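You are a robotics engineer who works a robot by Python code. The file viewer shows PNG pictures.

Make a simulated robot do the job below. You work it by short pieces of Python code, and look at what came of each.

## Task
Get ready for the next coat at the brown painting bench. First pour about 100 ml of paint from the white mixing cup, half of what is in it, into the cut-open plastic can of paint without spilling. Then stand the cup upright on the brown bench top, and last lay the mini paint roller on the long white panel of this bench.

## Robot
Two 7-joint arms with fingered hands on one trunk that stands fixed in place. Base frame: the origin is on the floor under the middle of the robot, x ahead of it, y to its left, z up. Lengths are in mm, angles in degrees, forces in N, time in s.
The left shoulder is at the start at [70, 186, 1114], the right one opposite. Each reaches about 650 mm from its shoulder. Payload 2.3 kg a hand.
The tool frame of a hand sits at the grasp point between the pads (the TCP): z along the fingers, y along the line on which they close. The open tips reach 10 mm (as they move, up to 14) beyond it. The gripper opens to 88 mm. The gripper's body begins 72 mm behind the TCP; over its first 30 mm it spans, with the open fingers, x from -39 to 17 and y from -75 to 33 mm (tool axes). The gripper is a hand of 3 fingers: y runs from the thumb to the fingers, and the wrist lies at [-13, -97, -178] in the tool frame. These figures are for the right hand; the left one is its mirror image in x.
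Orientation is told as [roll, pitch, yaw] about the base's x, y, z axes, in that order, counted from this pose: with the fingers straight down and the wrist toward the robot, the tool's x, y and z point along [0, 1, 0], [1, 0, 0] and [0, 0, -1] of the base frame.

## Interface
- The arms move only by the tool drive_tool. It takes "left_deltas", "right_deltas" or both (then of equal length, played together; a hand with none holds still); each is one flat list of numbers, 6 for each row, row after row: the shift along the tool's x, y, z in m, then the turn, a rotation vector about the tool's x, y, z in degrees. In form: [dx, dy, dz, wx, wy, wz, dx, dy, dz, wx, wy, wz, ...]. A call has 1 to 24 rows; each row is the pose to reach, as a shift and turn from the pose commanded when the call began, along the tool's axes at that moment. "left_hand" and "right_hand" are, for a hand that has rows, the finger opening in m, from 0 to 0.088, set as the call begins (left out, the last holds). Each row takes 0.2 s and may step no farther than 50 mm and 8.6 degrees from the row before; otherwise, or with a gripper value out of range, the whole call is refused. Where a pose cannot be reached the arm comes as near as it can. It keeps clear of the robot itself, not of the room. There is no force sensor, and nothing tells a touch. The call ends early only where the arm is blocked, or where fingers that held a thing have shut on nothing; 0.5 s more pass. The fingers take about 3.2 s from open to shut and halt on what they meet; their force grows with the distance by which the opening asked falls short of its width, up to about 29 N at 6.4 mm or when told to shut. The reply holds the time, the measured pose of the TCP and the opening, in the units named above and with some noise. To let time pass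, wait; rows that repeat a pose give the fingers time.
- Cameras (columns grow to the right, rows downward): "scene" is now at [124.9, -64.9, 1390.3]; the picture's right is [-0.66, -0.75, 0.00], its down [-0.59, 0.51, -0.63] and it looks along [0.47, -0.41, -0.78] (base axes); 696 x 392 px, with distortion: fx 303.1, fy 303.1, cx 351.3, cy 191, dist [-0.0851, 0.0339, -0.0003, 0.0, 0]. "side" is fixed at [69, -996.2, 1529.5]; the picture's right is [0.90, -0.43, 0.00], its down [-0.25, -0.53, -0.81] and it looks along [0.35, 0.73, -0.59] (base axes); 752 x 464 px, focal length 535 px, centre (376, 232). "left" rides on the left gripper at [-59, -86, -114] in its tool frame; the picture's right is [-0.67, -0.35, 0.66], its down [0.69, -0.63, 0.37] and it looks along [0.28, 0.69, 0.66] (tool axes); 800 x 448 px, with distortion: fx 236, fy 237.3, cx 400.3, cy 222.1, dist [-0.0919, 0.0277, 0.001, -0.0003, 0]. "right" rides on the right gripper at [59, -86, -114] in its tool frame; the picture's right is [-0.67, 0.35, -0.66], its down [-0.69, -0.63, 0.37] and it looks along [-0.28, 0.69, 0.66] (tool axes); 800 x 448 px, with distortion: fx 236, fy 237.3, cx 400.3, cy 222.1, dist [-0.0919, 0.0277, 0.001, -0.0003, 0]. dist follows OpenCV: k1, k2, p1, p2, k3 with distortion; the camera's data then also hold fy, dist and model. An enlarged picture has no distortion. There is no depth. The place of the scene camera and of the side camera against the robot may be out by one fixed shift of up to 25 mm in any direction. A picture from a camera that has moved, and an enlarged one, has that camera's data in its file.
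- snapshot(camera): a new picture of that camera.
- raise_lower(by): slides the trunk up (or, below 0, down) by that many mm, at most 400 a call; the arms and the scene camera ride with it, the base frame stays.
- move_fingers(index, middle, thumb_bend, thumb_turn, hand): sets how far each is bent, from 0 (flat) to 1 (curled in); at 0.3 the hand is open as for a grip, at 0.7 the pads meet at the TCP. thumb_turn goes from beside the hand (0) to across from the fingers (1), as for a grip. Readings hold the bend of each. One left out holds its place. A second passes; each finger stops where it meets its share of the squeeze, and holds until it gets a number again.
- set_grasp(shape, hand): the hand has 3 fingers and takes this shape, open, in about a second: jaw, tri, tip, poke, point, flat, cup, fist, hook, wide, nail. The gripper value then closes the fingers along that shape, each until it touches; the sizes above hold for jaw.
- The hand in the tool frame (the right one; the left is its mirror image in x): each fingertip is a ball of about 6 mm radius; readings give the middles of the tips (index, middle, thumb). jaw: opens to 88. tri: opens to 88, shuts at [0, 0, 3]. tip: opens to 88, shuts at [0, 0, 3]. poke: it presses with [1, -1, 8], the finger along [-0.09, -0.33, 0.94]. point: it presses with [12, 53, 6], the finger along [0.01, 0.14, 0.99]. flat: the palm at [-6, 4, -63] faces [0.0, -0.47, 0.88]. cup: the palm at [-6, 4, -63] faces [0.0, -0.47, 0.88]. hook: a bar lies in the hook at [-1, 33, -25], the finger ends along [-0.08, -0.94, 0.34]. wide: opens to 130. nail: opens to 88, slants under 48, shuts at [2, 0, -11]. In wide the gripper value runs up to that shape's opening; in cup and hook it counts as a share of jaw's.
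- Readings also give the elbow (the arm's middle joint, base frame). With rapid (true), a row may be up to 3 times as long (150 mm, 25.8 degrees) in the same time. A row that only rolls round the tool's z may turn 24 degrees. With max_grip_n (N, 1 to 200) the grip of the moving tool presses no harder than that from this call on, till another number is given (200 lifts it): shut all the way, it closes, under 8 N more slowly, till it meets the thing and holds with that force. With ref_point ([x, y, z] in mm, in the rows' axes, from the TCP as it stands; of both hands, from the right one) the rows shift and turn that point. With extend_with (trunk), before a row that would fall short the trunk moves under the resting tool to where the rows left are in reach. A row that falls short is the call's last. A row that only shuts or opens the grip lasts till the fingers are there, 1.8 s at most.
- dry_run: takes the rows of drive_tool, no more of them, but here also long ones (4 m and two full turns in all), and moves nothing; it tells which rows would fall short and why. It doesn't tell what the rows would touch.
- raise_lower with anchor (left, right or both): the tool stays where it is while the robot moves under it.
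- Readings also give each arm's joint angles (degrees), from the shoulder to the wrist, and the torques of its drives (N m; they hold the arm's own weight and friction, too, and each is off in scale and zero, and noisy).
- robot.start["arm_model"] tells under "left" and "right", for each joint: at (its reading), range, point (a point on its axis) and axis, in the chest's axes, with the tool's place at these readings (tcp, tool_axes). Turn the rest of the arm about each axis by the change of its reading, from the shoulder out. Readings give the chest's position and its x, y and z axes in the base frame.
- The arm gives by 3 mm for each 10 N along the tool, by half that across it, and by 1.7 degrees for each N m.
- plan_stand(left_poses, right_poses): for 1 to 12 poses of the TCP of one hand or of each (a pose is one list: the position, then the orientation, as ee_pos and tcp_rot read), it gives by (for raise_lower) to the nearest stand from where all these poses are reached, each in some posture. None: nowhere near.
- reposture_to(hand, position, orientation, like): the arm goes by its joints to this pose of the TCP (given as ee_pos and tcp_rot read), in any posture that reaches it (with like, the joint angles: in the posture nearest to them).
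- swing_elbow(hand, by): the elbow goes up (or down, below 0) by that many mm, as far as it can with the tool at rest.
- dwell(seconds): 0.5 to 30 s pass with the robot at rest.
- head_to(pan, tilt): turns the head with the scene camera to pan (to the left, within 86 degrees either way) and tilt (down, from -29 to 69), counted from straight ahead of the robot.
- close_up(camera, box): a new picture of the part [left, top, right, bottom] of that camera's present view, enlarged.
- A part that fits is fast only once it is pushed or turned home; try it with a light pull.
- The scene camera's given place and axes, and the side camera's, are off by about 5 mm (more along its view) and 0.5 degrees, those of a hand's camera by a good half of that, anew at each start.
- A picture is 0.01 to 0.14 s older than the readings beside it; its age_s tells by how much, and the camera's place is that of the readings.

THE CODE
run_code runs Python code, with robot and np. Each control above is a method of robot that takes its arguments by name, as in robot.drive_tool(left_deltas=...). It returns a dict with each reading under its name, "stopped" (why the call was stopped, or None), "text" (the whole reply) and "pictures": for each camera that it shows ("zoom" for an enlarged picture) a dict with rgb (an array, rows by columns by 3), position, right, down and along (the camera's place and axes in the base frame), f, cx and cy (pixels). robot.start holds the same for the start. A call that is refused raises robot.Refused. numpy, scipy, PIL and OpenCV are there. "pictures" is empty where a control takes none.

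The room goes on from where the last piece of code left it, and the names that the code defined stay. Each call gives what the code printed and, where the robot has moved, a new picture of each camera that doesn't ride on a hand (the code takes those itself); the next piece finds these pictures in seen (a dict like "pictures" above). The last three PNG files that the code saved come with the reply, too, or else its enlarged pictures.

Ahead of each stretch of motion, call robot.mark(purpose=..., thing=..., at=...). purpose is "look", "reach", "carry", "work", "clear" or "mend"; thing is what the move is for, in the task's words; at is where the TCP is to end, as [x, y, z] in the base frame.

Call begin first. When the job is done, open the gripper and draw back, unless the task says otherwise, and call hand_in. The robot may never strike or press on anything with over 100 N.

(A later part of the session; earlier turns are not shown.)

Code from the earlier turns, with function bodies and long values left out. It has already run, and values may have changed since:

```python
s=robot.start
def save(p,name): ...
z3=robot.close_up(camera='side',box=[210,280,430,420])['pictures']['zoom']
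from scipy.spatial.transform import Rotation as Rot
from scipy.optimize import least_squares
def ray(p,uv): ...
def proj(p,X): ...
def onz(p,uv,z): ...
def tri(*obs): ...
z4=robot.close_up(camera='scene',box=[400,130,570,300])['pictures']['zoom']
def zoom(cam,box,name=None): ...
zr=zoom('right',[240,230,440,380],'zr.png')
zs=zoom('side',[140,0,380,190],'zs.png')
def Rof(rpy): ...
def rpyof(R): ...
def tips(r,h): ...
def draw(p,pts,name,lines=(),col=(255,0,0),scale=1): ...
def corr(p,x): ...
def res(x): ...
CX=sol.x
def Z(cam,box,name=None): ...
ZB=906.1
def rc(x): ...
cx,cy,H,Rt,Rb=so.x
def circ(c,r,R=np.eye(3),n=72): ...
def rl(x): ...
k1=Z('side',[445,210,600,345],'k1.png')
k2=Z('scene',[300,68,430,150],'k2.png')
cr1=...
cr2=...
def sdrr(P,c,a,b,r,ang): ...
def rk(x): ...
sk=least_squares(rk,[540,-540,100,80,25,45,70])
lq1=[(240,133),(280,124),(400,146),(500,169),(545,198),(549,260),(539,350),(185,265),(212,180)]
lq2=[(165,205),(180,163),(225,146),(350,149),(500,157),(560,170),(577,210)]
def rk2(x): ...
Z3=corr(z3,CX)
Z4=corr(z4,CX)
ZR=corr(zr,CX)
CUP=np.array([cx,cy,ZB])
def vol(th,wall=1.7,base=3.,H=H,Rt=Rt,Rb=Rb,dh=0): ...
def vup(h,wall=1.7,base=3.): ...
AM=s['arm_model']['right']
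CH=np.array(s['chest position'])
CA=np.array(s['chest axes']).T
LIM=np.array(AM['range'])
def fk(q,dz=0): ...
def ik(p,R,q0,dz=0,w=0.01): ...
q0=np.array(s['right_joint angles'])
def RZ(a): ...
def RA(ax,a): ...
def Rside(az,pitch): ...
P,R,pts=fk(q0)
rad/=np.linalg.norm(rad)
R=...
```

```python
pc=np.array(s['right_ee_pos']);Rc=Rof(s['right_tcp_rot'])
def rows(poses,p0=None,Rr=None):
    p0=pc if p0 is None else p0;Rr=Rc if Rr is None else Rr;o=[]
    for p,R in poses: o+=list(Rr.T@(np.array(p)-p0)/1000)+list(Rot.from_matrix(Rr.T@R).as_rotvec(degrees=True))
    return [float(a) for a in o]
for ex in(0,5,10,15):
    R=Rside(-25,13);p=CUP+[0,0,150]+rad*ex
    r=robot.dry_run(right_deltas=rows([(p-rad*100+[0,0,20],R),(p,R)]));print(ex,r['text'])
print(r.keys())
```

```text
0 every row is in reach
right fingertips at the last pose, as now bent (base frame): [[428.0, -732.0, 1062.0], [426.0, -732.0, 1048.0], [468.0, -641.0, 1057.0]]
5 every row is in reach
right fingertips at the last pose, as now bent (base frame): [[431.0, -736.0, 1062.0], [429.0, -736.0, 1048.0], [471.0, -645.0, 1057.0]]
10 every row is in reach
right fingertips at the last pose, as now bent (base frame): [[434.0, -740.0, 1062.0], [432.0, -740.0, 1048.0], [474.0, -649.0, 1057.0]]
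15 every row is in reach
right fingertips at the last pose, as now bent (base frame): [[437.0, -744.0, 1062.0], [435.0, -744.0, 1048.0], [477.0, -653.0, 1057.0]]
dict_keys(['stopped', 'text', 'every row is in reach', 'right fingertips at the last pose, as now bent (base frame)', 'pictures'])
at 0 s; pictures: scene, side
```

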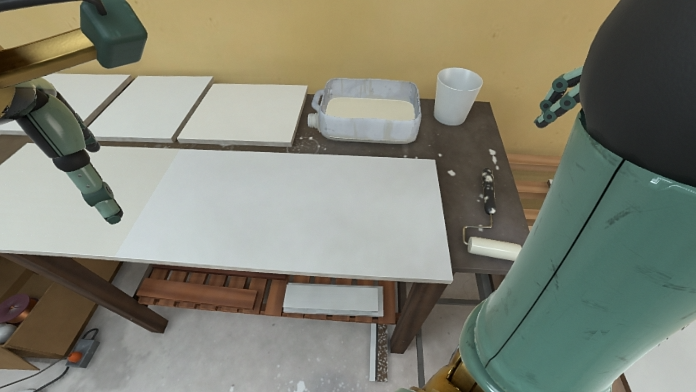

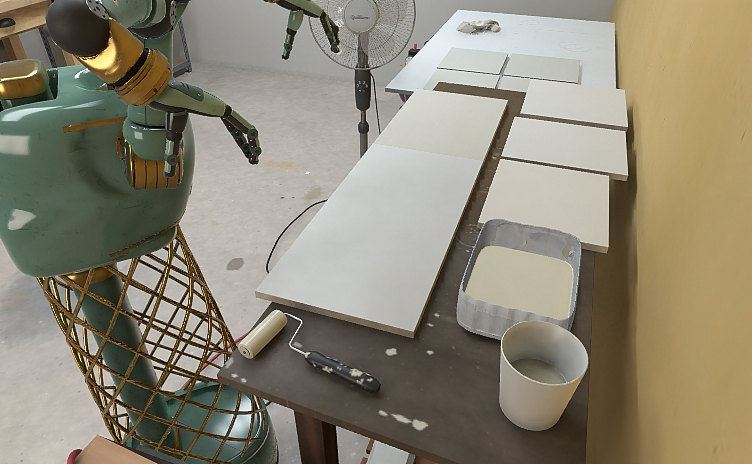

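```python
from scipy.spatial.transform import Slerp
U=np.array([1,1,0])/2**.5;V=np.array([1,-1,0])/2**.5;EZ=np.array([0,0,1.])
def uvz(X): X=np.atleast_2d(X);return np.stack([X@U,X@V,X[:,2]-ZB],1)
def B(u,v,z): return u*U+v*V+(ZB+z)*EZ
def sl(Ra,Rb_,t): return Ra@Rot.from_rotvec(Rot.from_matrix(Ra.T@Rb_).as_rotvec()*t).as_matrix()
def lin(a,b,n): return [(a[0]+(b[0]-a[0])*t,sl(a[1],b[1],t)) for t in np.linspace(0,1,n+1)[1:]]
Rg=Rside(-25,13);pg=CUP+[0,0,50]
def pourpose(th,lip,az=35,yaw=14,Rg_=None,off=None):
    Rg_=Rg if Rg_ is None else Rg_; off=(pg-CUP) if off is None else off
    d=np.array([np.cos(np.radians(az)),np.sin(np.radians(az)),0]);Rt_=RA(np.cross(EZ,d),th)
    base=lip-Rt_@(d*Rt+EZ*H)
    return base+Rt_@RZ(yaw)@off,Rt_@RZ(yaw)@Rg_
def liph(th,low=86): t=np.radians(th);return low+H*np.cos(t)-(Rt-Rb)*np.sin(t)
dz=-90
pre=(pg-rad*110+[0,0,15],Rg)
path=lin((pc+[0,0,dz],Rc),pre,16)+lin(pre,(pg,Rg),4)+lin((pg,Rg),(pg-rad*25+[0,0,90],Rg),3)
PP=[pourpose(t,B(45,757,liph(t))) for t in(20,30,40,50,55,60,65,70)]
path+=lin(path[-1],PP[0],5)+PP[1:]
q=q0.copy()
for p,R in path:
    q,e=ik(p,R,q,dz);P_,R_,pts=fk(q,dz)
    print(q.round(0),round(e,1),'tcp',uvz(p)[0].round(),'el',uvz(pts[3])[0].round(),'wr',uvz(pts[5])[0].round(),'fl',uvz(p+R@[-13,-45,-108])[0].round(),'cam',uvz(p+R@[59,-86,-114])[0].round())
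sub=[(p-[0,0,dz],R) for p,R in path]
print(robot.dry_run(right_deltas=rows(sub[3:16:4]+sub[16:]))['text'])
```

```text
[ 166.    1. -111.   96. -127.  102.   79.] 0.0 tcp [-174.  389.  189.] el [-68. 231. 341.] wr [-261.  317.  358.] fl [-222.  360.  293.] cam [-193.  282.  300.]
[ 166.    3. -111.   98. -122.   99.   83.] 0.0 tcp [-173.  409.  181.] el [-73. 240. 339.] wr [-267.  325.  340.] fl [-227.  372.  279.] cam [-191.  298.  287.]
[ 165.    5. -110.  101. -116.   95.   86.] 0.0 tcp [-171.  429.  173.] el [-77. 248. 337.] wr [-271.  332.  320.] fl [-231.  385.  264.] cam [-187.  315.  275.]
[ 164.    7. -108.  104. -109.   91.   89.] 0.0 tcp [-170.  450.  165.] el [-80. 256. 334.] wr [-273.  339.  300.] fl [-233.  397.  249.] cam [-184.  331.  263.]
[ 163.    9. -106.  107. -103.   88.   92.] 0.0 tcp [-169.  470.  156.] el [-82. 263. 331.] wr [-271.  346.  279.] fl [-233.  409.  234.] cam [-179.  348.  251.]
[ 162.   11. -103.  110.  -96.   83.   94.] 0.0 tcp [-168.  490.  148.] el [-84. 271. 328.] wr [-268.  353.  259.] fl [-232.  421.  218.] cam [-174.  366.  239.]
[ 161.   12. -100.  113.  -88.   79.   95.] 0.0 tcp [-166.  511.  140.] el [-86. 279. 325.] wr [-261.  361.  238.] fl [-230.  433.  202.] cam [-168.  384.  228.]
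[160.  14. -96. 116. -80.  75.  96.] 0.0 tcp [-165.  531.  131.] el [-87. 287. 321.] wr [-253.  370.  218.] fl [-225.  446.  186.] cam [-162.  402.  217.]
[159.  16. -91. 118. -70.  71.  97.] 0.0 tcp [-164.  551.  123.] el [-87. 295. 316.] wr [-242.  380.  198.] fl [-220.  459.  170.] cam [-155.  421.  206.]
[157.  17. -86. 119. -60.  68.  97.] 0.0 tcp [-162.  572.  115.] el [-86. 305. 311.] wr [-229.  391.  179.] fl [-213.  473.  155.] cam [-148.  441.  196.]
[155.  19. -80. 119. -49.  64.  98.] 0.0 tcp [-161.  592.  106.] el [-84. 315. 304.] wr [-214.  404.  161.] fl [-204.  488.  140.] cam [-141.  461.  187.]
[152.  21. -74. 118. -38.  61.  98.] 0.0 tcp [-160.  612.   98.] el [-80. 326. 295.] wr [-198.  418.  144.] fl [-195.  503.  125.] cam [-134.  482.  178.]
[148.  22. -67. 116. -26.  58.  99.] 0.0 tcp [-159.  632.   90.] el [-74. 337. 285.] wr [-180.  435.  129.] fl [-185.  520.  112.] cam [-127.  504.  170.]
[143.  23. -61. 113. -14.  54. 100.] 0.0 tcp [-157.  653.   82.] el [-66. 348. 273.] wr [-162.  453.  115.] fl [-173.  537.   99.] cam [-120.  526.  162.]
[138.  23. -55. 107.  -3.  49. 100.] 0.0 tcp [-156.  673.   73.] el [-56. 359. 260.] wr [-143.  473.  103.] fl [-162.  556.   87.] cam [-113.  549.  155.]
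[133.  23. -51. 100.  10.  43. 101.] 0.0 tcp [-155.  693.   65.] el [-44. 369. 244.] wr [-124.  495.   93.] fl [-149.  576.   77.] cam [-107.  572.  148.]
[128.  27. -50.  90.  11.  38. 100.] 0.0 tcp [-159.  721.   61.] el [-51. 380. 227.] wr [-128.  522.   89.] fl [-153.  603.   73.] cam [-111.  599.  144.]
[123.  31. -48.  77.  12.  31.  99.] 0.0 tcp [-162.  748.   58.] el [-58. 391. 207.] wr [-132.  549.   85.] fl [-157.  631.   69.] cam [-115.  626.  141.]
[116.  35. -46.  62.  15.  24.  99.] 0.0 tcp [-166.  775.   54.] el [-66. 401. 180.] wr [-135.  576.   81.] fl [-161.  658.   65.] cam [-119.  654.  137.]
[104.  40. -47.  41.  23.  12.  99.] 0.0 tcp [-170.  802.   50.] el [-79. 410. 140.] wr [-139.  604.   78.] fl [-165.  685.   62.] cam [-123.  681.  133.]
[115.  37. -48.  50.  17.  14.  98.] 0.0 tcp [-169.  794.   80.] el [-76. 404. 174.] wr [-138.  595.  108.] fl [-164.  677.   92.] cam [-122.  673.  163.]
[123.  35. -50.  56.  13.  13.  96.] 0.0 tcp [-168.  786.  110.] el [-74. 394. 202.] wr [-137.  587.  138.] fl [-162.  669.  122.] cam [-120.  664.  193.]
[130.  32. -52.  60.  11.  11.  95.] 0.0 tcp [-167.  777.  140.] el [-74. 384. 225.] wr [-136.  579.  168.] fl [-161.  660.  152.] cam [-119.  656.  223.]
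[131.  27. -52.  65.  10.  13.  94.] 0.0 tcp [-138.  771.  141.] el [-57. 377. 234.] wr [-114.  572.  171.] fl [-137.  654.  155.] cam [-91. 649. 224.]
[131.  22. -52.  69.   9.  14.  93.] 0.0 tcp [-109.  765.  143.] el [-40. 370. 241.] wr [-93. 565. 175.] fl [-113.  648.  159.] cam [-62. 642. 225.]
[131.  18. -52.  72.   8.  14.  91.] 0.0 tcp [-80. 758. 144.] el [-24. 362. 246.] wr [-71. 559. 180.] fl [-88. 642. 163.] cam [-34. 635. 225.]
[131.  13. -52.  74.   7.  13.  90.] 0.0 tcp [-51. 752. 146.] el [ -9. 354. 249.] wr [-50. 553. 185.] fl [-63. 637. 168.] cam [ -5. 628. 226.]
[130.   9. -52.  75.   6.  11.  89.] 0.0 tcp [-22. 745. 147.] el [  5. 346. 251.] wr [-27. 547. 191.] fl [-38. 632. 173.] cam [ 23. 621. 227.]
[129.   7. -55.  73.   3.   7.  86.] 0.0 tcp [-27. 744. 150.] el [ 12. 344. 248.] wr [-24. 548. 200.] fl [-38. 632. 181.] cam [ 32. 623. 225.]
[127.   6. -58.  72.  -0.   4.  83.] 0.0 tcp [-29. 744. 151.] el [ 20. 343. 243.] wr [-18. 549. 205.] fl [-35. 632. 187.] cam [ 41. 624. 218.]
[124.   4. -61.  70.  -3.   1.  80.] 0.0 tcp [-30. 744. 149.] el [ 29. 343. 236.] wr [ -8. 551. 207.] fl [-29. 633. 190.] cam [ 52. 626. 208.]
[123.   3. -63.  69.  -4.  -1.  78.] 0.0 tcp [-29. 744. 148.] el [ 33. 344. 231.] wr [ -3. 552. 207.] fl [-25. 634. 190.] cam [ 57. 627. 201.]
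[121.   2. -64.  67.  -5.  -2.  77.] 0.0 tcp [-28. 744. 146.] el [ 38. 344. 226.] wr [  4. 553. 206.] fl [-20. 635. 189.] cam [ 63. 628. 193.]
[119.   2. -66.  66.  -7.  -4.  76.] 0.0 tcp [-26. 744. 144.] el [ 42. 344. 220.] wr [ 10. 554. 203.] fl [-14. 636. 188.] cam [ 68. 629. 185.]
[117.   1. -67.  65.  -8.  -5.  75.] 0.0 tcp [-24. 745. 141.] el [ 47. 345. 213.] wr [ 18. 555. 200.] fl [ -8. 637. 186.] cam [ 74. 630. 176.]
every row is in reach
right fingertips at the last pose, as now bent (base frame): [[524.0, -576.0, 1172.0], [512.0, -583.0, 1169.0], [500.0, -507.0, 1104.0]]
at 0 s; pictures: scene, side
```

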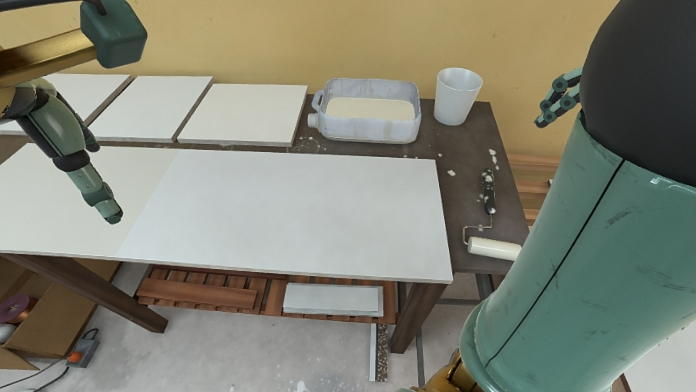

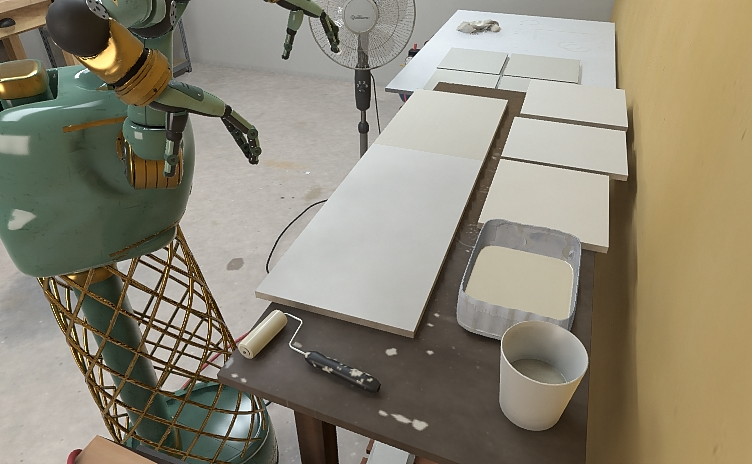

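```python
def show(r):
    print('t',r['clock'],'stopped',r['stopped'],'pos',r['right_ee_pos'],'err',np.array(r['right_ee_pos'])-pc,'rot err',Rot.from_matrix(Rof(r['right_tcp_rot'])@Rc.T).as_rotvec(degrees=True))
    print(' w',r['right_gripper_width'],'bend',r['right_bend'],'tips',r['right_fingertips'])
    print(' q',r['right_joint angles'],'tau',r['right_joint torques'],'elbow uvz',uvz(r['right_elbow'])[0],'chest',r['chest position'])
def go(poses,hand=None,**kw):
    global pc,Rc,last
    if hand is not None: kw['right_hand']=hand/1000
    r=robot.drive_tool(right_deltas=rows(poses),**kw)
    pc,Rc=np.array(poses[-1][0]),poses[-1][1];last=r;show(r)
    if r['stopped']: print(r['text'])
    return r
def ease(n): t=np.linspace(0,1,n+1)[1:];return 0.35*t+0.65*(3*t*t-2*t**3)
def bez(P,t):
    P=[np.array(a,float) for a in P]
    while len(P)>1:P=[a+(b-a)*t for a,b in zip(P,P[1:])]
    return P[0]
ppre=pg-rad*95+[0,0,18]
robot.mark(purpose='reach',thing='white mixing cup',at=[float(a) for a in pg])
r=robot.head_to(pan=-47,tilt=38)
r=robot.raise_lower(by=-90);pc=pc+[0,0,-90];show(r)
path=[(bez([pc,pc+rad*110+[10,10,-10],ppre-rad*90+[0,0,35],ppre],t),sl(Rc,Rg,min(1,t*1.04))) for t in ease(20)]
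d=robot.dry_run(right_deltas=rows(path+[(pg,Rg)]));print(d['text'])
if 'every row is in reach' in d['text']:
    r=robot.set_grasp(shape='wide',hand='right');show(r)
    r=go(path,hand=120)
    h1=robot.snapshot(camera='right')['pictures']['right'];h1['cam']='right';save(h1,'h1.png')
```

```text
t 2.8 stopped None pos [136.3, -383.7, 1104.4] err [-0.4  0.9  0.6] rot err [ 0.1  0.  -0. ]
 w 87.9 bend [0.3, 0.3, 0.3, 0.97] tips [[4.7, 49.0, 2.6], [-9.8, 50.6, 3.1], [0.5, -50.1, 1.3]]
 q [167.3, -2.2, -112.4, 94.1, -133.7, 105.5, 73.6] tau [0.1, -2.63, -0.64, -1.92, 0.34, 0.05, -0.02] elbow uvz [-61.87 215.31 344.2 ] chest [3.3, -2.9, 1023.9]
every row is in reach
right fingertips at the last pose, as now bent (base frame): [[428.0, -732.0, 962.0], [426.0, -732.0, 948.0], [468.0, -641.0, 957.0]]
t 3.7 stopped None pos [136.8, -384.2, 1104.4] err [0.1 0.4 0.6] rot err [ 0.1  0.  -0. ]
 w 128.6 bend [0.13, 0.16, 0.0, 1.0] tips [[4.5, 70.1, -11.5], [-8.9, 69.7, -9.9], [-0.9, -70.1, -12.0]]
 q [167.2, -2.1, -112.3, 94.0, -133.6, 105.5, 73.6] tau [0.46, -2.58, -0.79, -2.2, 0.35, 0.12, 0.02] elbow uvz [-59.47 219.84 343.7 ] chest [3.3, -2.9, 1023.9]
Traceback (most recent call last):
  File "code14", line 26, in <module>
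    r=go(path,hand=120)
  File "code14", line 9, in go
    r=robot.drive_tool(right_deltas=rows(poses),**kw)
Refused: row 9 steps farther than a row can; nothing moved
at 4 s; pictures: scene, side
```

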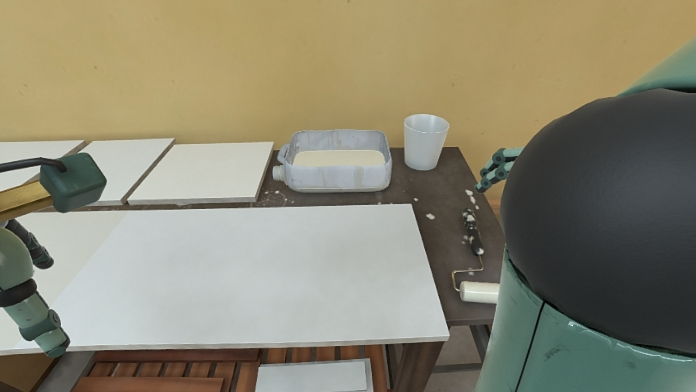

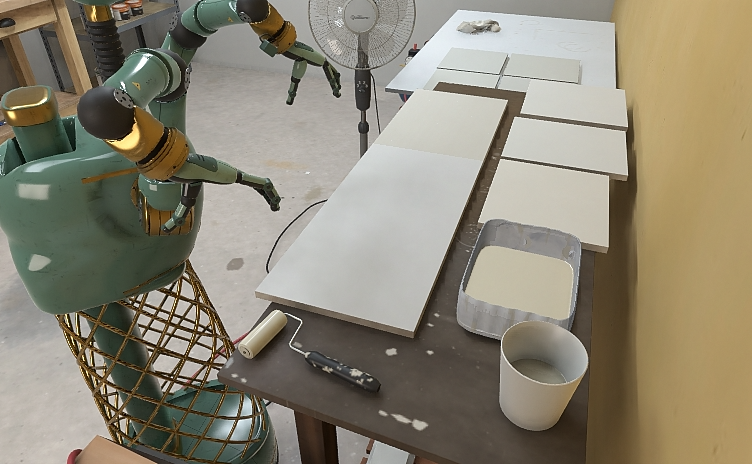

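```python
print(np.degrees(Rot.from_matrix(Rc.T@Rg).magnitude()))
ref_side=Z('side',[470,235,590,310]);ref_side2=Z('side',[445,210,600,345]);ref_scene=Z('scene',[280,120,400,195])
path=[(bez([pc,pc+rad*110+[10,10,-10],ppre-rad*90+[0,0,35],ppre],t),sl(Rc,Rg,t)) for t in ease(22)]
def steps(path):
    a=[(pc,Rc)]+list(path);return max(np.linalg.norm(b[0]-c[0]) for b,c in zip(a,a[1:])),max(np.degrees(Rot.from_matrix(b[1].T@c[1]).magnitude()) for b,c in zip(a,a[1:]))
print(steps(path))
d=robot.dry_run(right_deltas=rows(path+[(pg,Rg)]));print(d['text'])
def snap(c,name=None):
    p=robot.snapshot(camera=c)['pictures'][c];p['cam']=c
    if name: save(p,name)
    return corr(p,CX)
if 'every row is in reach' in d['text']:
    r=go(path,hand=120)
    h1=snap('right','h1.png')
    L=[circ([cx,cy,ZB+H],Rt),circ([cx,cy,ZB+1],Rb)]
    draw(h1,tips(r,'right'),'a.png',L)
```

```text
130.32618756314037
(np.float64(23.87196409827457), np.float64(7.833279492901018))
every row is in reach
right fingertips at the last pose, as now bent (base frame): [[407.0, -745.0, 965.0], [406.0, -745.0, 951.0], [465.0, -618.0, 959.0]]
t 8.6 stopped None pos [390.1, -610.7, 974.7] err [0.21 0.87 0.6 ] rot err [ 0.1  -0.27  0.4 ]
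 w 120.5 bend [0.18, 0.19, 0.0, 1.0] tips [[5.0, 64.7, -8.5], [-9.8, 65.6, -6.5], [-0.5, -65.4, -9.2]]
 q [128.3, 21.2, -54.3, 97.0, 7.1, 40.5, 109.3] tau [4.68, -2.99, -2.38, -1.81, 0.1, 0.62, -0.01] elbow uvz [-32.74 369.46 236.2 ] chest [4.0, -3.3, 1024.6]
at 9 s; pictures: scene, side, h1.png, a.png
```

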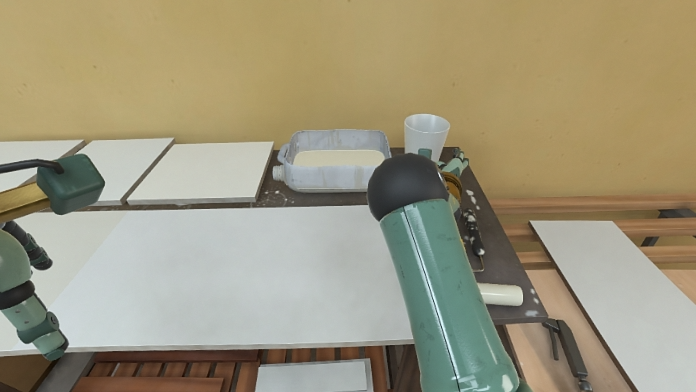

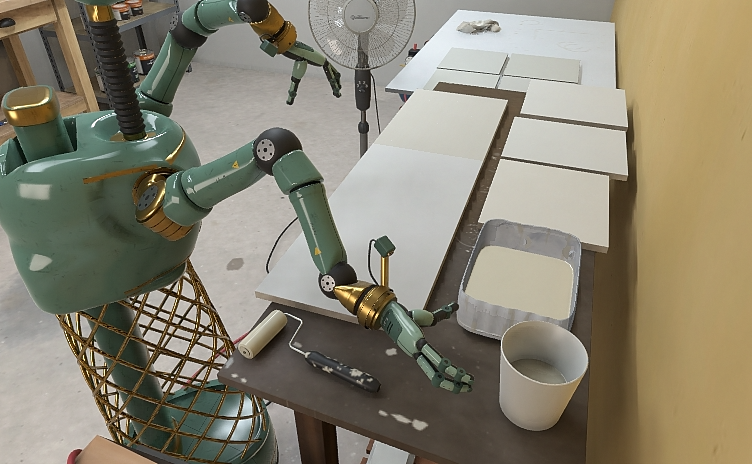

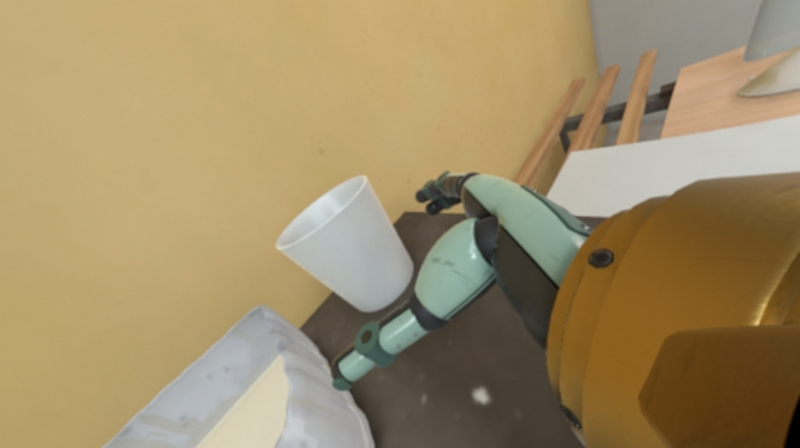

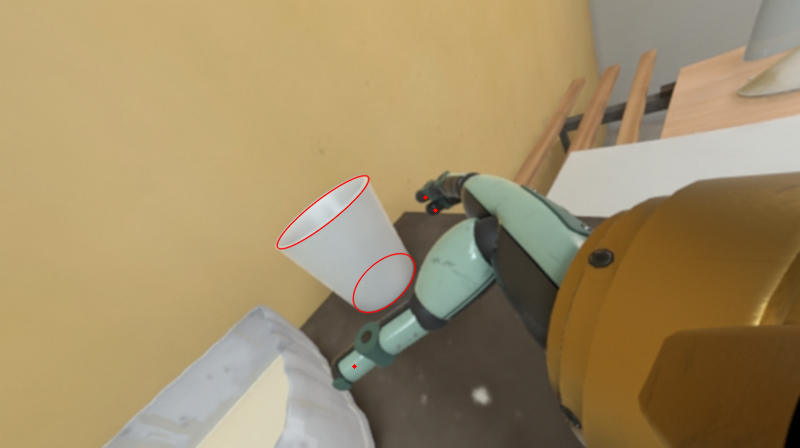

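```python
def Zraw(cam,box):
    p=zoom(cam,box);p['cam']=cam;return p
e1=Zraw('right',[230,160,500,400]);e2=Zraw('side',[350,270,600,440]);e3=Zraw('scene',[385,105,485,185])
T2=tips(last,'right')
for e,n in((e1,'a.png'),(e2,'b.png'),(e3,'c.png')): draw(corr(e,CX),T2,n,L,scale=1.5)
print(uvz(T2))
```

```text
[[-219.15  723.5    75.13]
 [-220.41  722.55   60.25]
 [ -97.86  676.37   70.38]]
at 9 s; pictures: a.png, b.png, c.png
```

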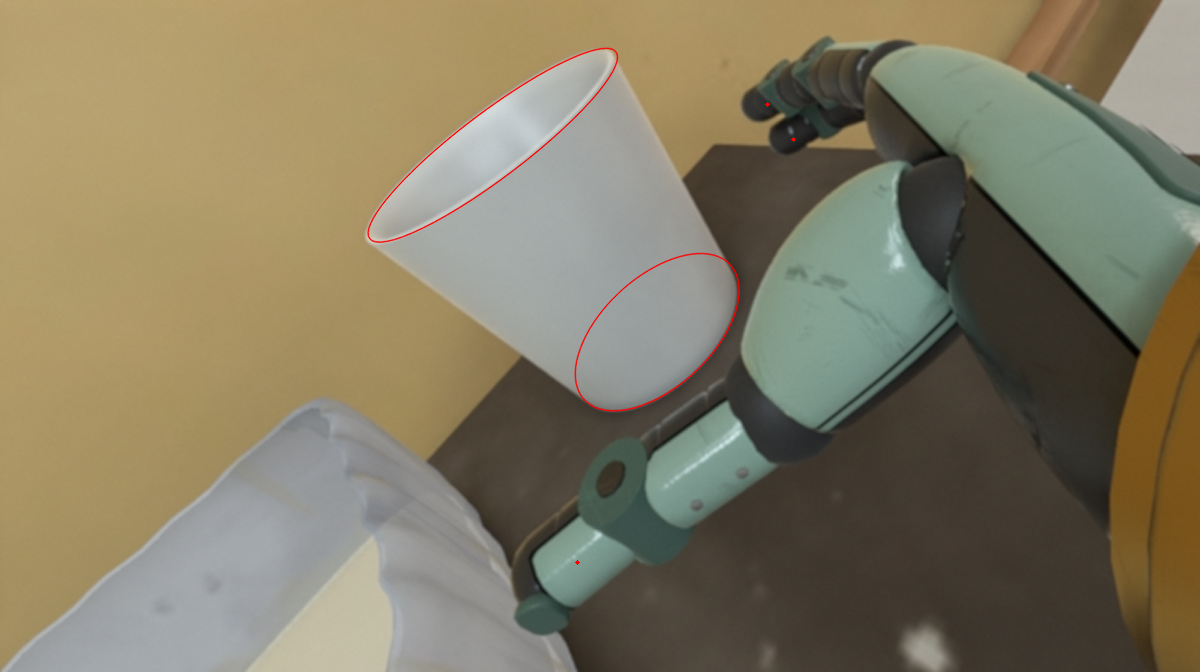

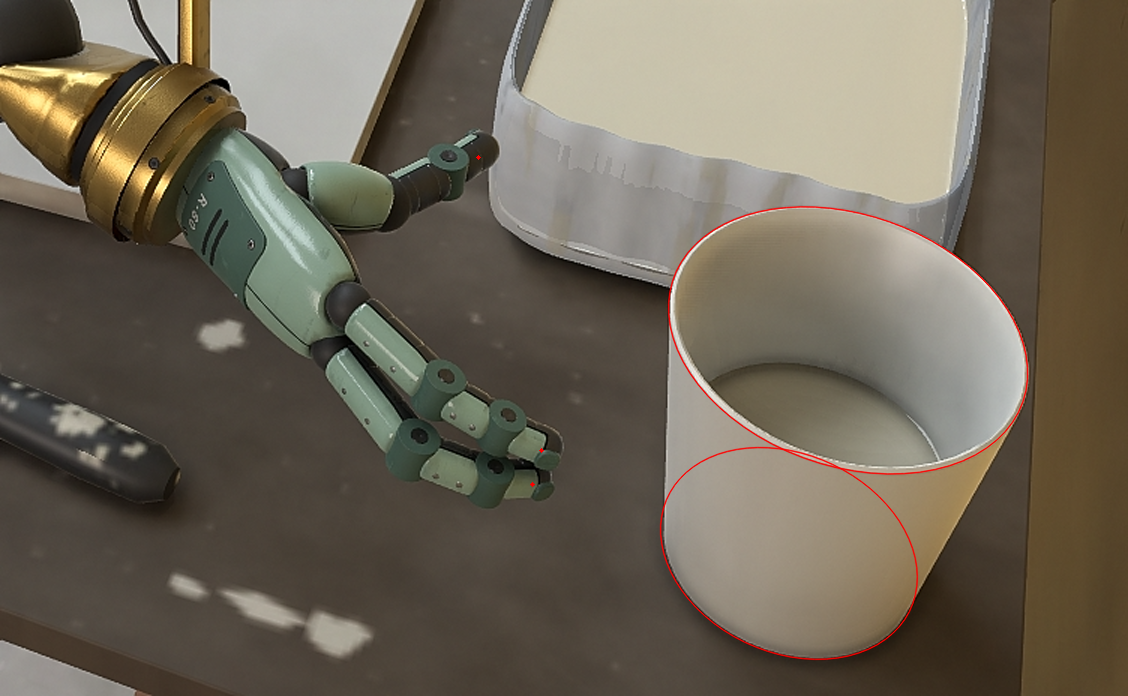

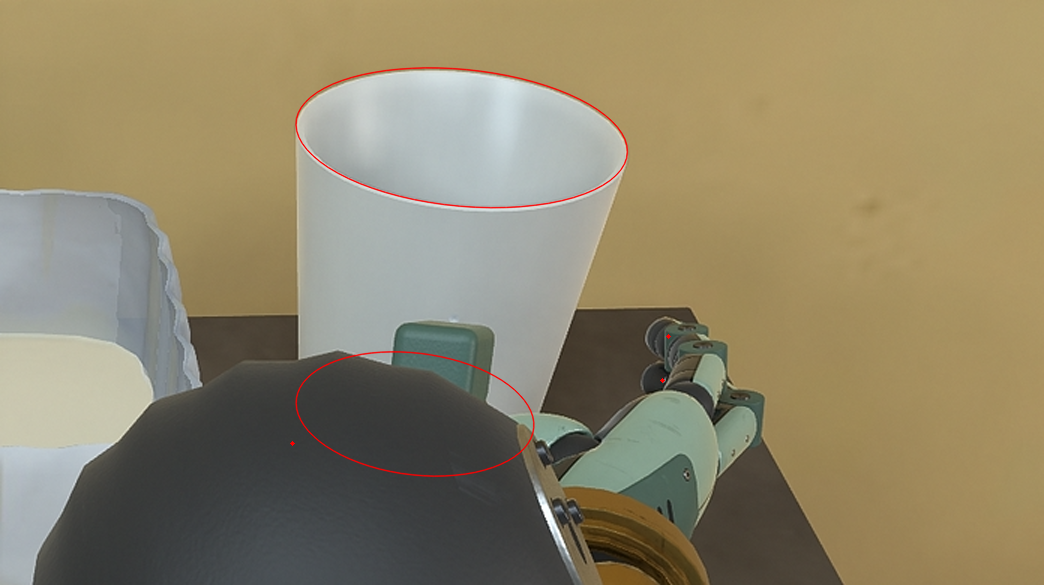

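```python
E1,E2,E3=[corr(e,CX) for e in(e1,e2,e3)]
pm=np.array(last['right_ee_pos']);Rm=Rof(last['right_tcp_rot'])
def tl(X): return Rm.T@(X-pm)
f=lambda u:(u[0]/1.5,u[1]/1.5)
for n,a,b in(('thumb mcp',(780,410),(393,205)),('thumb ip',(635,500),(449,172)),('thumb tip',(548,583),(480,150)),('thumb base',(945,215),(298,190))):
    X,e=tri((E1,f(a)),(E2,f(b)));print(n,tl(X),e)
def onx(p,uv,x):
    o,d=ray(p,uv);o=tl(o);d=Rm.T@d;return o+d*(x-o[0])/d[0]
for n,b,x in(('idx mcp',(348,305),5),('idx pip',(438,388),5),('idx dip',(503,425),5),('idx tip',(543,445),5),('mid mcp',(332,355),-15),('mid pip',(412,448),-14),('mid dip',(490,480),-12)): print(n,onx(E2,f(b),x))
ZS=corr(zs,CX);pm0=np.array(s['right_ee_pos']);Rm0=Rof(s['right_tcp_rot'])
for n,b,x in(('jaw thumb mcp',(168,328),-2),('jaw thumb ip',(161,385),0),('tip',(153,424),0),('mid mcp',(295,270),-15),('mid pip',(356,322),-14),('mid dip',(368,366),-12),('midtip',(360,392),-10)):
    o,d=ray(ZS,b);o=Rm0.T@(o-pm0);d=Rm0.T@d;print(n,o+d*(x-o[0])/d[0])
```

```text
thumb mcp [ -4.21 -38.9  -41.94] [0.4, 0.4]
thumb ip [  0.24 -55.62 -20.63] [0.6, 0.6]
thumb tip [  0.79 -69.24  -7.55] [1.0, 1.0]
thumb base [ 10.49 -24.12 -79.61] [0.1, 0.1]
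idx mcp [  5.    17.83 -64.66]
idx pip [  5.    46.31 -38.55]
idx dip [  5.    57.15 -19.32]
idx tip [ 5.   62.67 -7.5 ]
mid mcp [-15.    21.14 -64.65]
mid pip [-14.    54.65 -42.07]
mid dip [-12.    64.42 -19.01]
jaw thumb mcp [ -2.   -33.43 -47.97]
jaw thumb ip [  0.   -42.73 -18.64]
tip [  0.   -50.85   1.19]
mid mcp [-15.    28.02 -71.1 ]
mid pip [-14.    53.23 -38.71]
mid dip [-12.    56.36 -12.8 ]
midtip [-10.    50.72   1.82]
at 9 s; pictures: none, as the robot has not moved
```

```python
Rg=Rside(-25,10.5);pg=CUP+[0,0,45]-Rg@[0,4,-2]
robot.mark(purpose='reach',thing='white mixing cup',at=[float(a) for a in pg])
mid=pg-Rg@[0,6,48]
path=[(bez([pc,mid,pg],t),sl(Rc,Rg,t)) for t in ease(10)]
for p,R in path[2:]:
    TT=p+np.array([[4.5,69,-11],[-9,69,-9],[0,-69,-9],[-4,-39,-42]])@R.T
    print((np.linalg.norm(TT[:,:2]-CUP[:2],axis=1)-(Rb+(Rt-Rb)*(TT[:,2]-ZB)/H)).round(1))
d=robot.dry_run(right_deltas=rows(path));print(d['text'])
if 'every row is in reach' in d['text']:
    r=go(path,hand=126)
    e1=Z('right',[130,90,560,400]);e2=Z('side',[390,280,620,450]);e3=Z('scene',[380,100,480,190])
    for e,n in((e1,'a.png'),(e2,'b.png'),(e3,'c.png')): draw(e,tips(r,'right'),n,L,scale=1.3)
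```

```text
[36.  38.3 75.1 78.5]
[31.1 33.3 64.3 66.9]
[26.7 28.7 53.8 54.8]
[23.3 25.1 44.3 43. ]
[20.9 22.6 36.9 32.2]
[19.6 21.3 31.7 23.3]
[19.2 20.8 28.8 16.7]
[19.3 20.8 27.6 12.8]
every row is in reach
right fingertips at the last pose, as now bent (base frame): [[416.0, -739.0, 958.0], [414.0, -740.0, 944.0], [469.0, -620.0, 954.0]]
t 11.2 stopped None pos [451.7, -684.6, 950.3] err [ 1.25  0.11 -0.44] rot err [-0.01  0.22 -0.1 ]
 w 126.2 bend [0.15, 0.17, 0.0, 1.0] tips [[5.1, 69.0, -10.8], [-9.4, 68.7, -9.2], [-0.5, -68.9, -11.3]]
 q [101.6, 37.6, -49.0, 44.3, 24.2, 16.5, 103.7] tau [5.33, -1.7, -1.89, -1.91, 0.01, 0.67, 0.01] elbow uvz [-69.37 409.34 135.3 ] chest [4.3, -4.2, 1025.0]
at 11 s; pictures: scene, side, a.png, b.png, c.png
```

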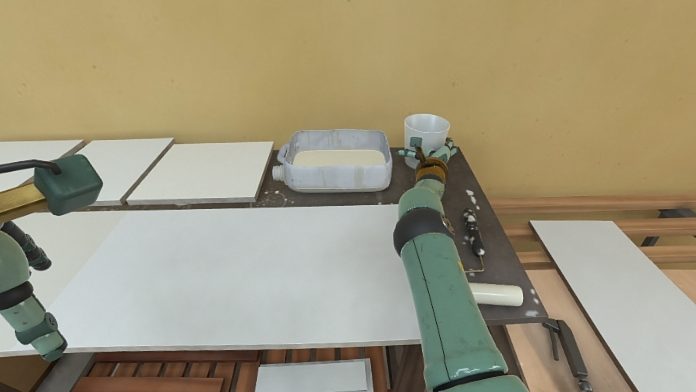

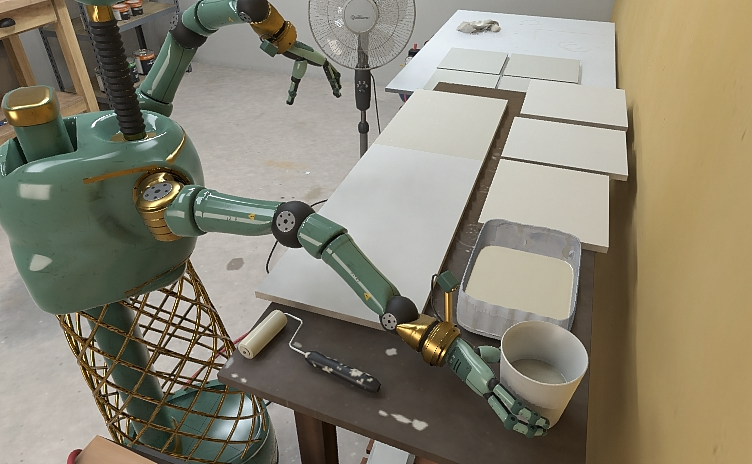

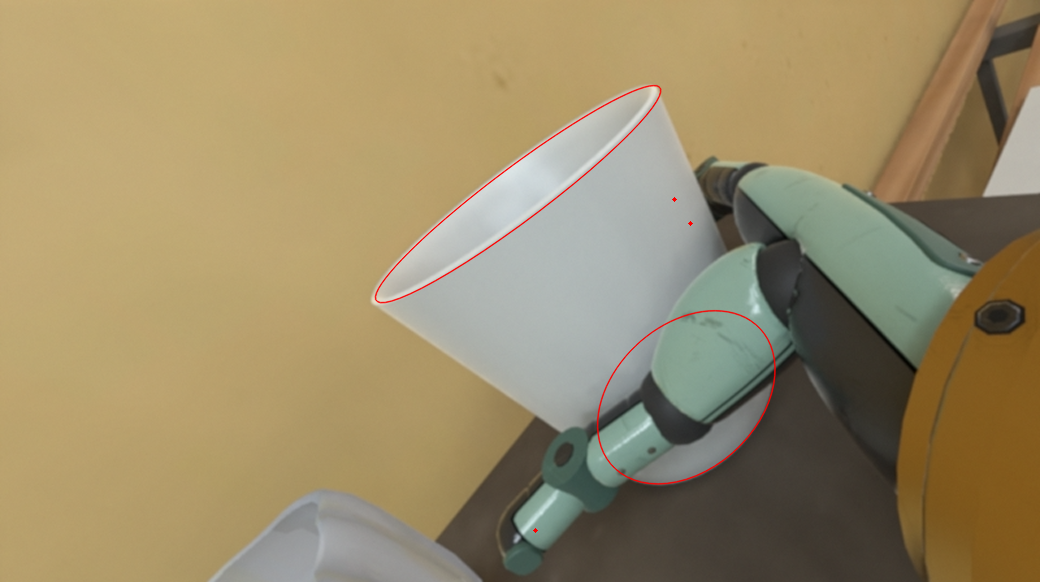

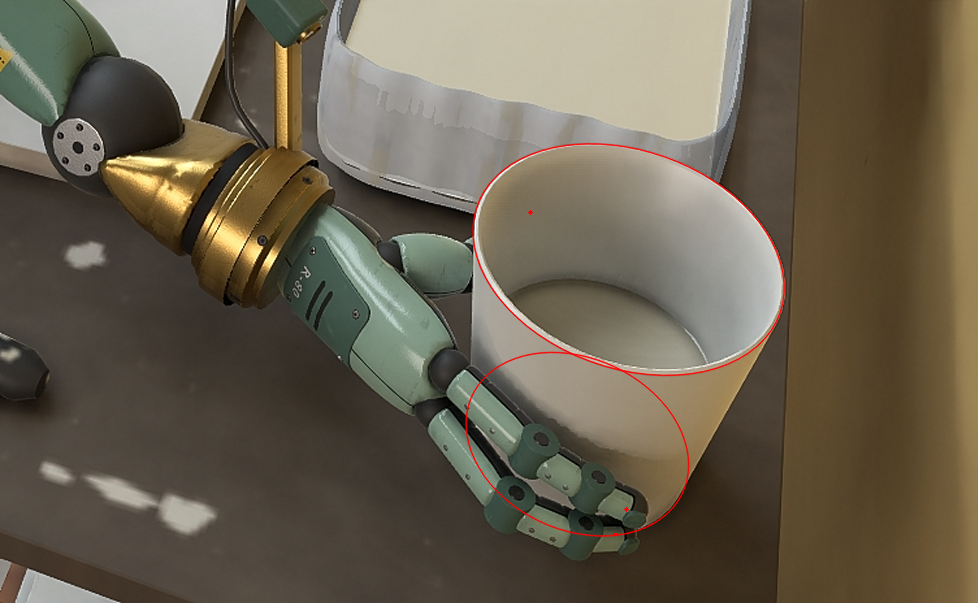

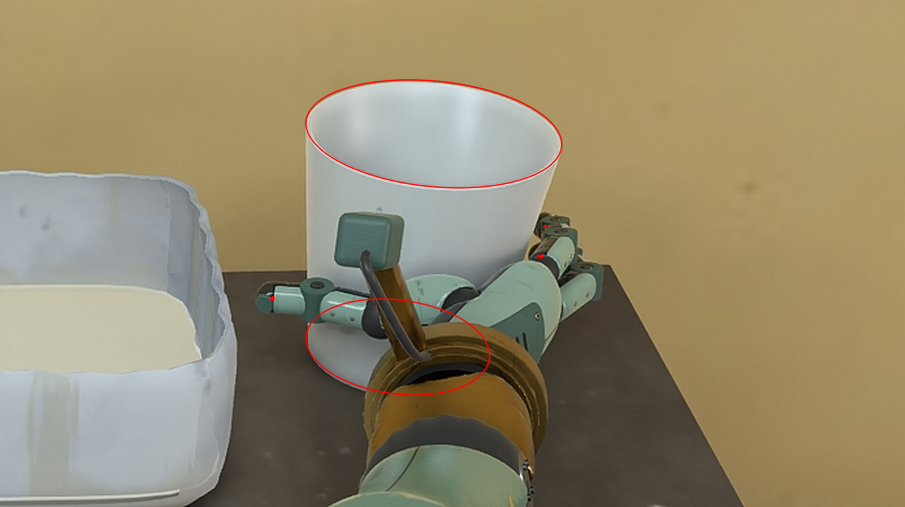

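```python
pre_h=Z('right',[130,90,560,400]);pre_r=last
r=go([(pg,Rg)],hand=0,max_grip_n=20)
e1=Z('right',[130,90,560,400]);e2=Z('side',[390,280,620,450]);e3=Z('scene',[380,100,480,190])
for e,n in((e1,'a.png'),(e2,'b.png'),(e3,'c.png')): draw(e,tips(r,'right'),n,L,scale=1.3)
print(r['text'])
```

```text
t 14.0 stopped None pos [451.3, -684.2, 950.7] err [ 0.85  0.51 -0.04] rot err [-0.1   0.27 -0.1 ]
 w 88.9 bend [0.3, 0.3, 0.35, 0.98] tips [[4.8, 52.6, -1.1], [-8.9, 51.1, 1.8], [0.0, -43.6, 2.9]]
 q [101.5, 37.6, -49.0, 44.3, 24.2, 16.5, 103.7] tau [4.63, -0.82, -1.64, -2.42, 0.08, 0.5, 0.01] elbow uvz [-69.37 409.34 135.3 ] chest [4.0, -3.8, 1025.0]
clock: 14.0
left_ee_pos: [395.9, -24.2, 1105.9]
left_tcp_rot: [0.0, 0.0, 0.1]
left_gripper_width: 87.6
left_shape: jaw
left_bend: [0.3, 0.3, 0.3, 0.97]
left_fingertips: [[-3.7, 48.8, 1.9], [9.0, 50.1, 2.9], [0.5, -50.3, 0.9]]
left_joint angles: [146.4, 1.3, 78.1, 65.8, 112.2, 87.9, -117.9]
left_joint torques: [3.86, 1.38, 1.15, -1.99, -0.29, -0.19, 0.05]
left_elbow: [200.7, 168.6, 1212.7]
right_ee_pos: [451.3, -684.2, 950.7]
right_tcp_rot: [79.3, -0.2, -115.1]
right_gripper_width: 88.9
right_shape: wide
right_bend: [0.3, 0.3, 0.35, 0.98]
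right_fingertips: [[4.8, 52.6, -1.1], [-8.9, 51.1, 1.8], [0.0, -43.6, 2.9]]
right_joint angles: [101.5, 37.6, -49.0, 44.3, 24.2, 16.5, 103.7]
right_joint torques: [4.63, -0.82, -1.64, -2.42, 0.08, 0.5, 0.01]
right_elbow: [240.4, -338.5, 1041.4]
right joints allow a turn about the tool's z of: [40.0, -30.0]
trunk travel left (down, up): [-582.0, 258.0]
chest position: [4.0, -3.8, 1025.0]
chest axes: [[1.0, -0.0001, -0.0043], [0.0001, 1.0, 0.0033], [0.0043, -0.0033, 1.0]]
head pan, tilt: [-47.0, 37.9]
at 14 s; pictures: scene, side, a.png, b.png, c.png
```

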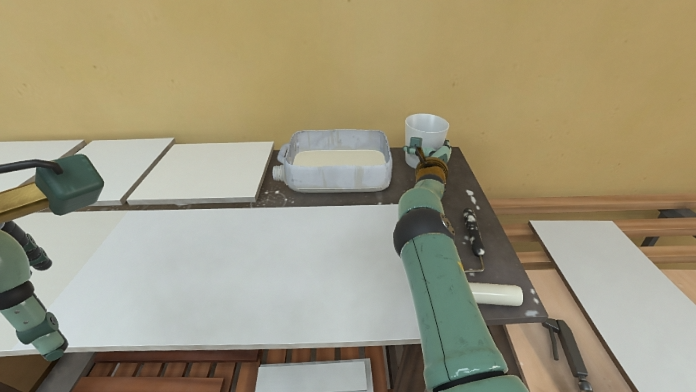

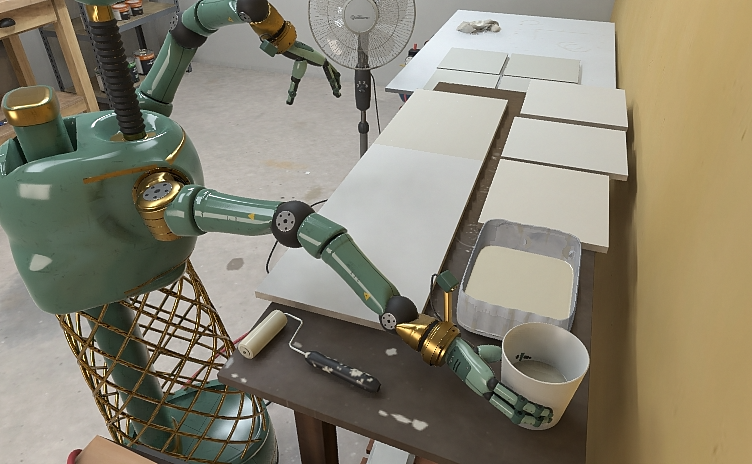

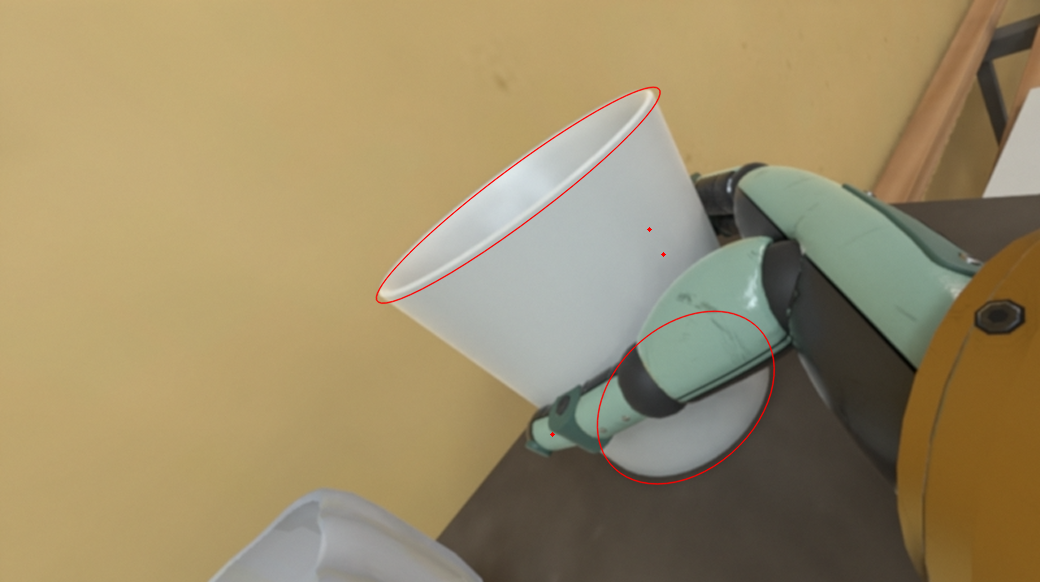

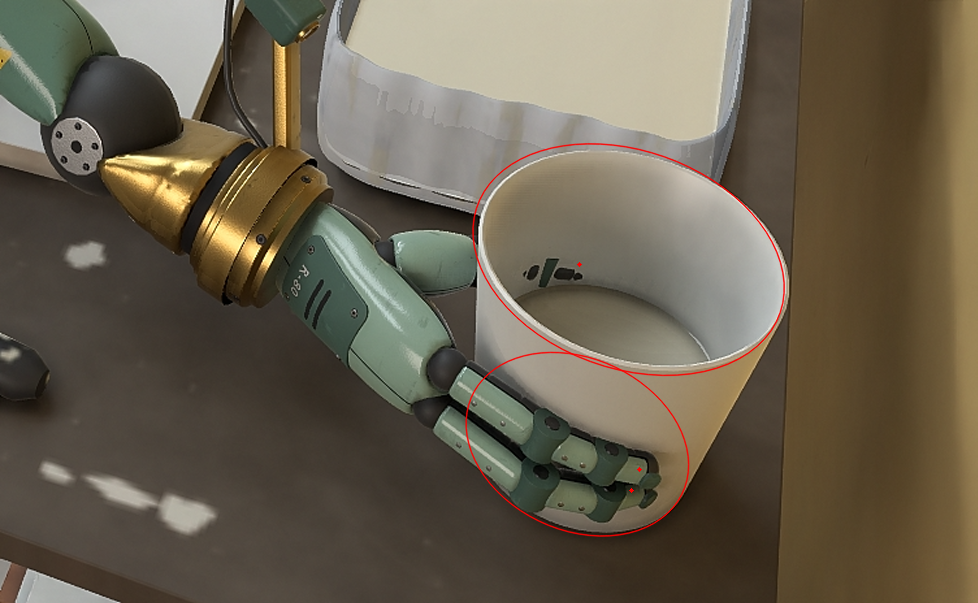

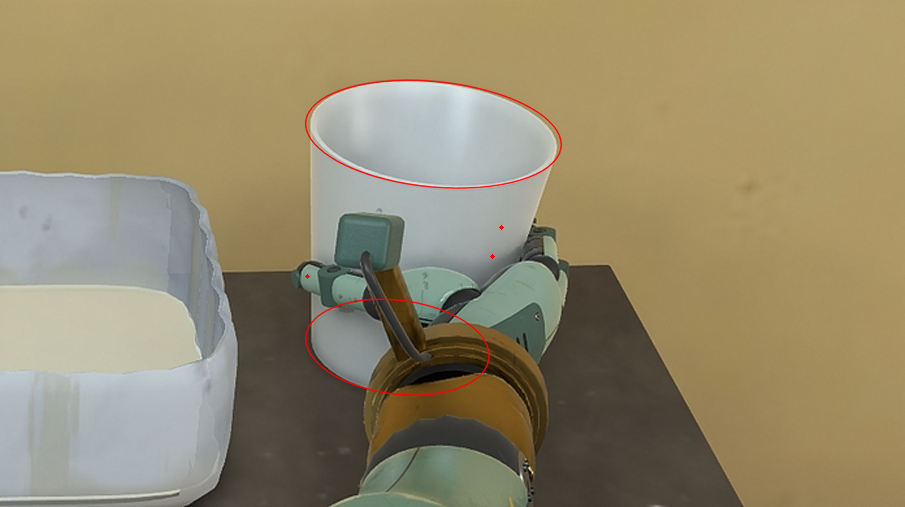

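```python
c1b=Z('side',[470,310,620,440],'a.png');c2b=Z('scene',[395,105,460,150],'b.png')
draw(c1b,[],'a.png',L,scale=1.3);draw(c2b,[],'b.png',L,scale=1.3)
```

```text
at 14 s; pictures: a.png, b.png
```

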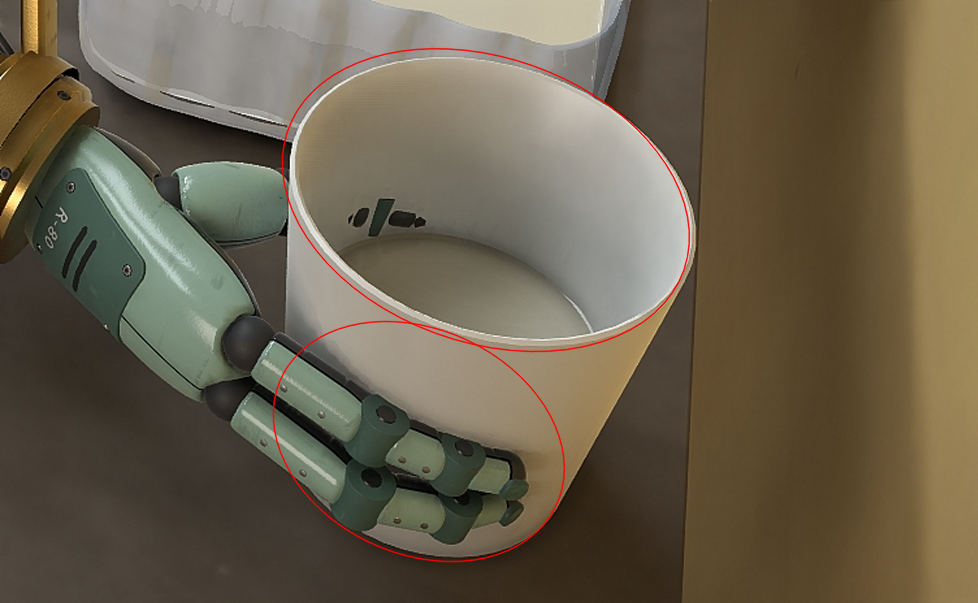

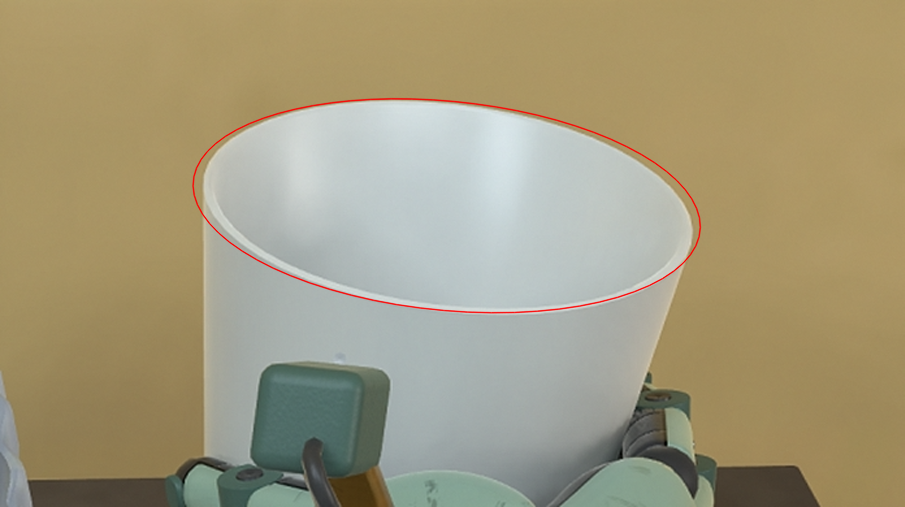

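```python
robot.mark(purpose='carry',thing='white mixing cup',at=[float(a) for a in B(-35,750,140)])
p1=pg+[0,0,25]-rad*5
path=[(pg+(p1-pg)*t,Rg) for t in (0.04,0.16,0.38,0.64,0.86,1)]
r=go(path,max_grip_n=13)
Rm=Rof(r['right_tcp_rot']);pm=np.array(r['right_ee_pos'])
Rpre=Rof(pre_r['right_tcp_rot']);cup_t=Rpre.T@(CUP-np.array(pre_r['right_ee_pos']));cup_R=Rpre.T
def cupL(r):
    Rm=Rof(r['right_tcp_rot']);b=np.array(r['right_ee_pos'])+Rm@cup_t;Rr=Rm@cup_R
    return [circ(b+Rr@[0,0,H],Rt,Rr),circ(b+Rr@[0,0,1],Rb,Rr)]
e1=Z('right',[130,90,560,400]);e2=Z('side',[460,290,620,430]);e3=Z('scene',[385,90,475,175])
for e,n in((e1,'a.png'),(e2,'b.png'),(e3,'c.png')): draw(e,[],n,cupL(r),scale=1.3)
```

```text
t 15.8 stopped None pos [448.2, -681.9, 977.0] err [ 0.75 -1.18  1.26] rot err [-0.01  0.22 -0.1 ]
 w 89.0 bend [0.28, 0.29, 0.34, 0.98] tips [[5.1, 54.5, -2.3], [-10.2, 50.7, 2.0], [-0.8, -43.8, 2.5]]
 q [110.8, 35.8, -49.5, 51.5, 18.3, 17.7, 102.9] tau [5.34, -2.3, -2.25, -3.62, 0.26, 1.16, 0.06] elbow uvz [-66.26 405.67 164.9 ] chest [5.8, -5.3, 1023.3]
at 16 s; pictures: scene, side, a.png, b.png, c.png
```

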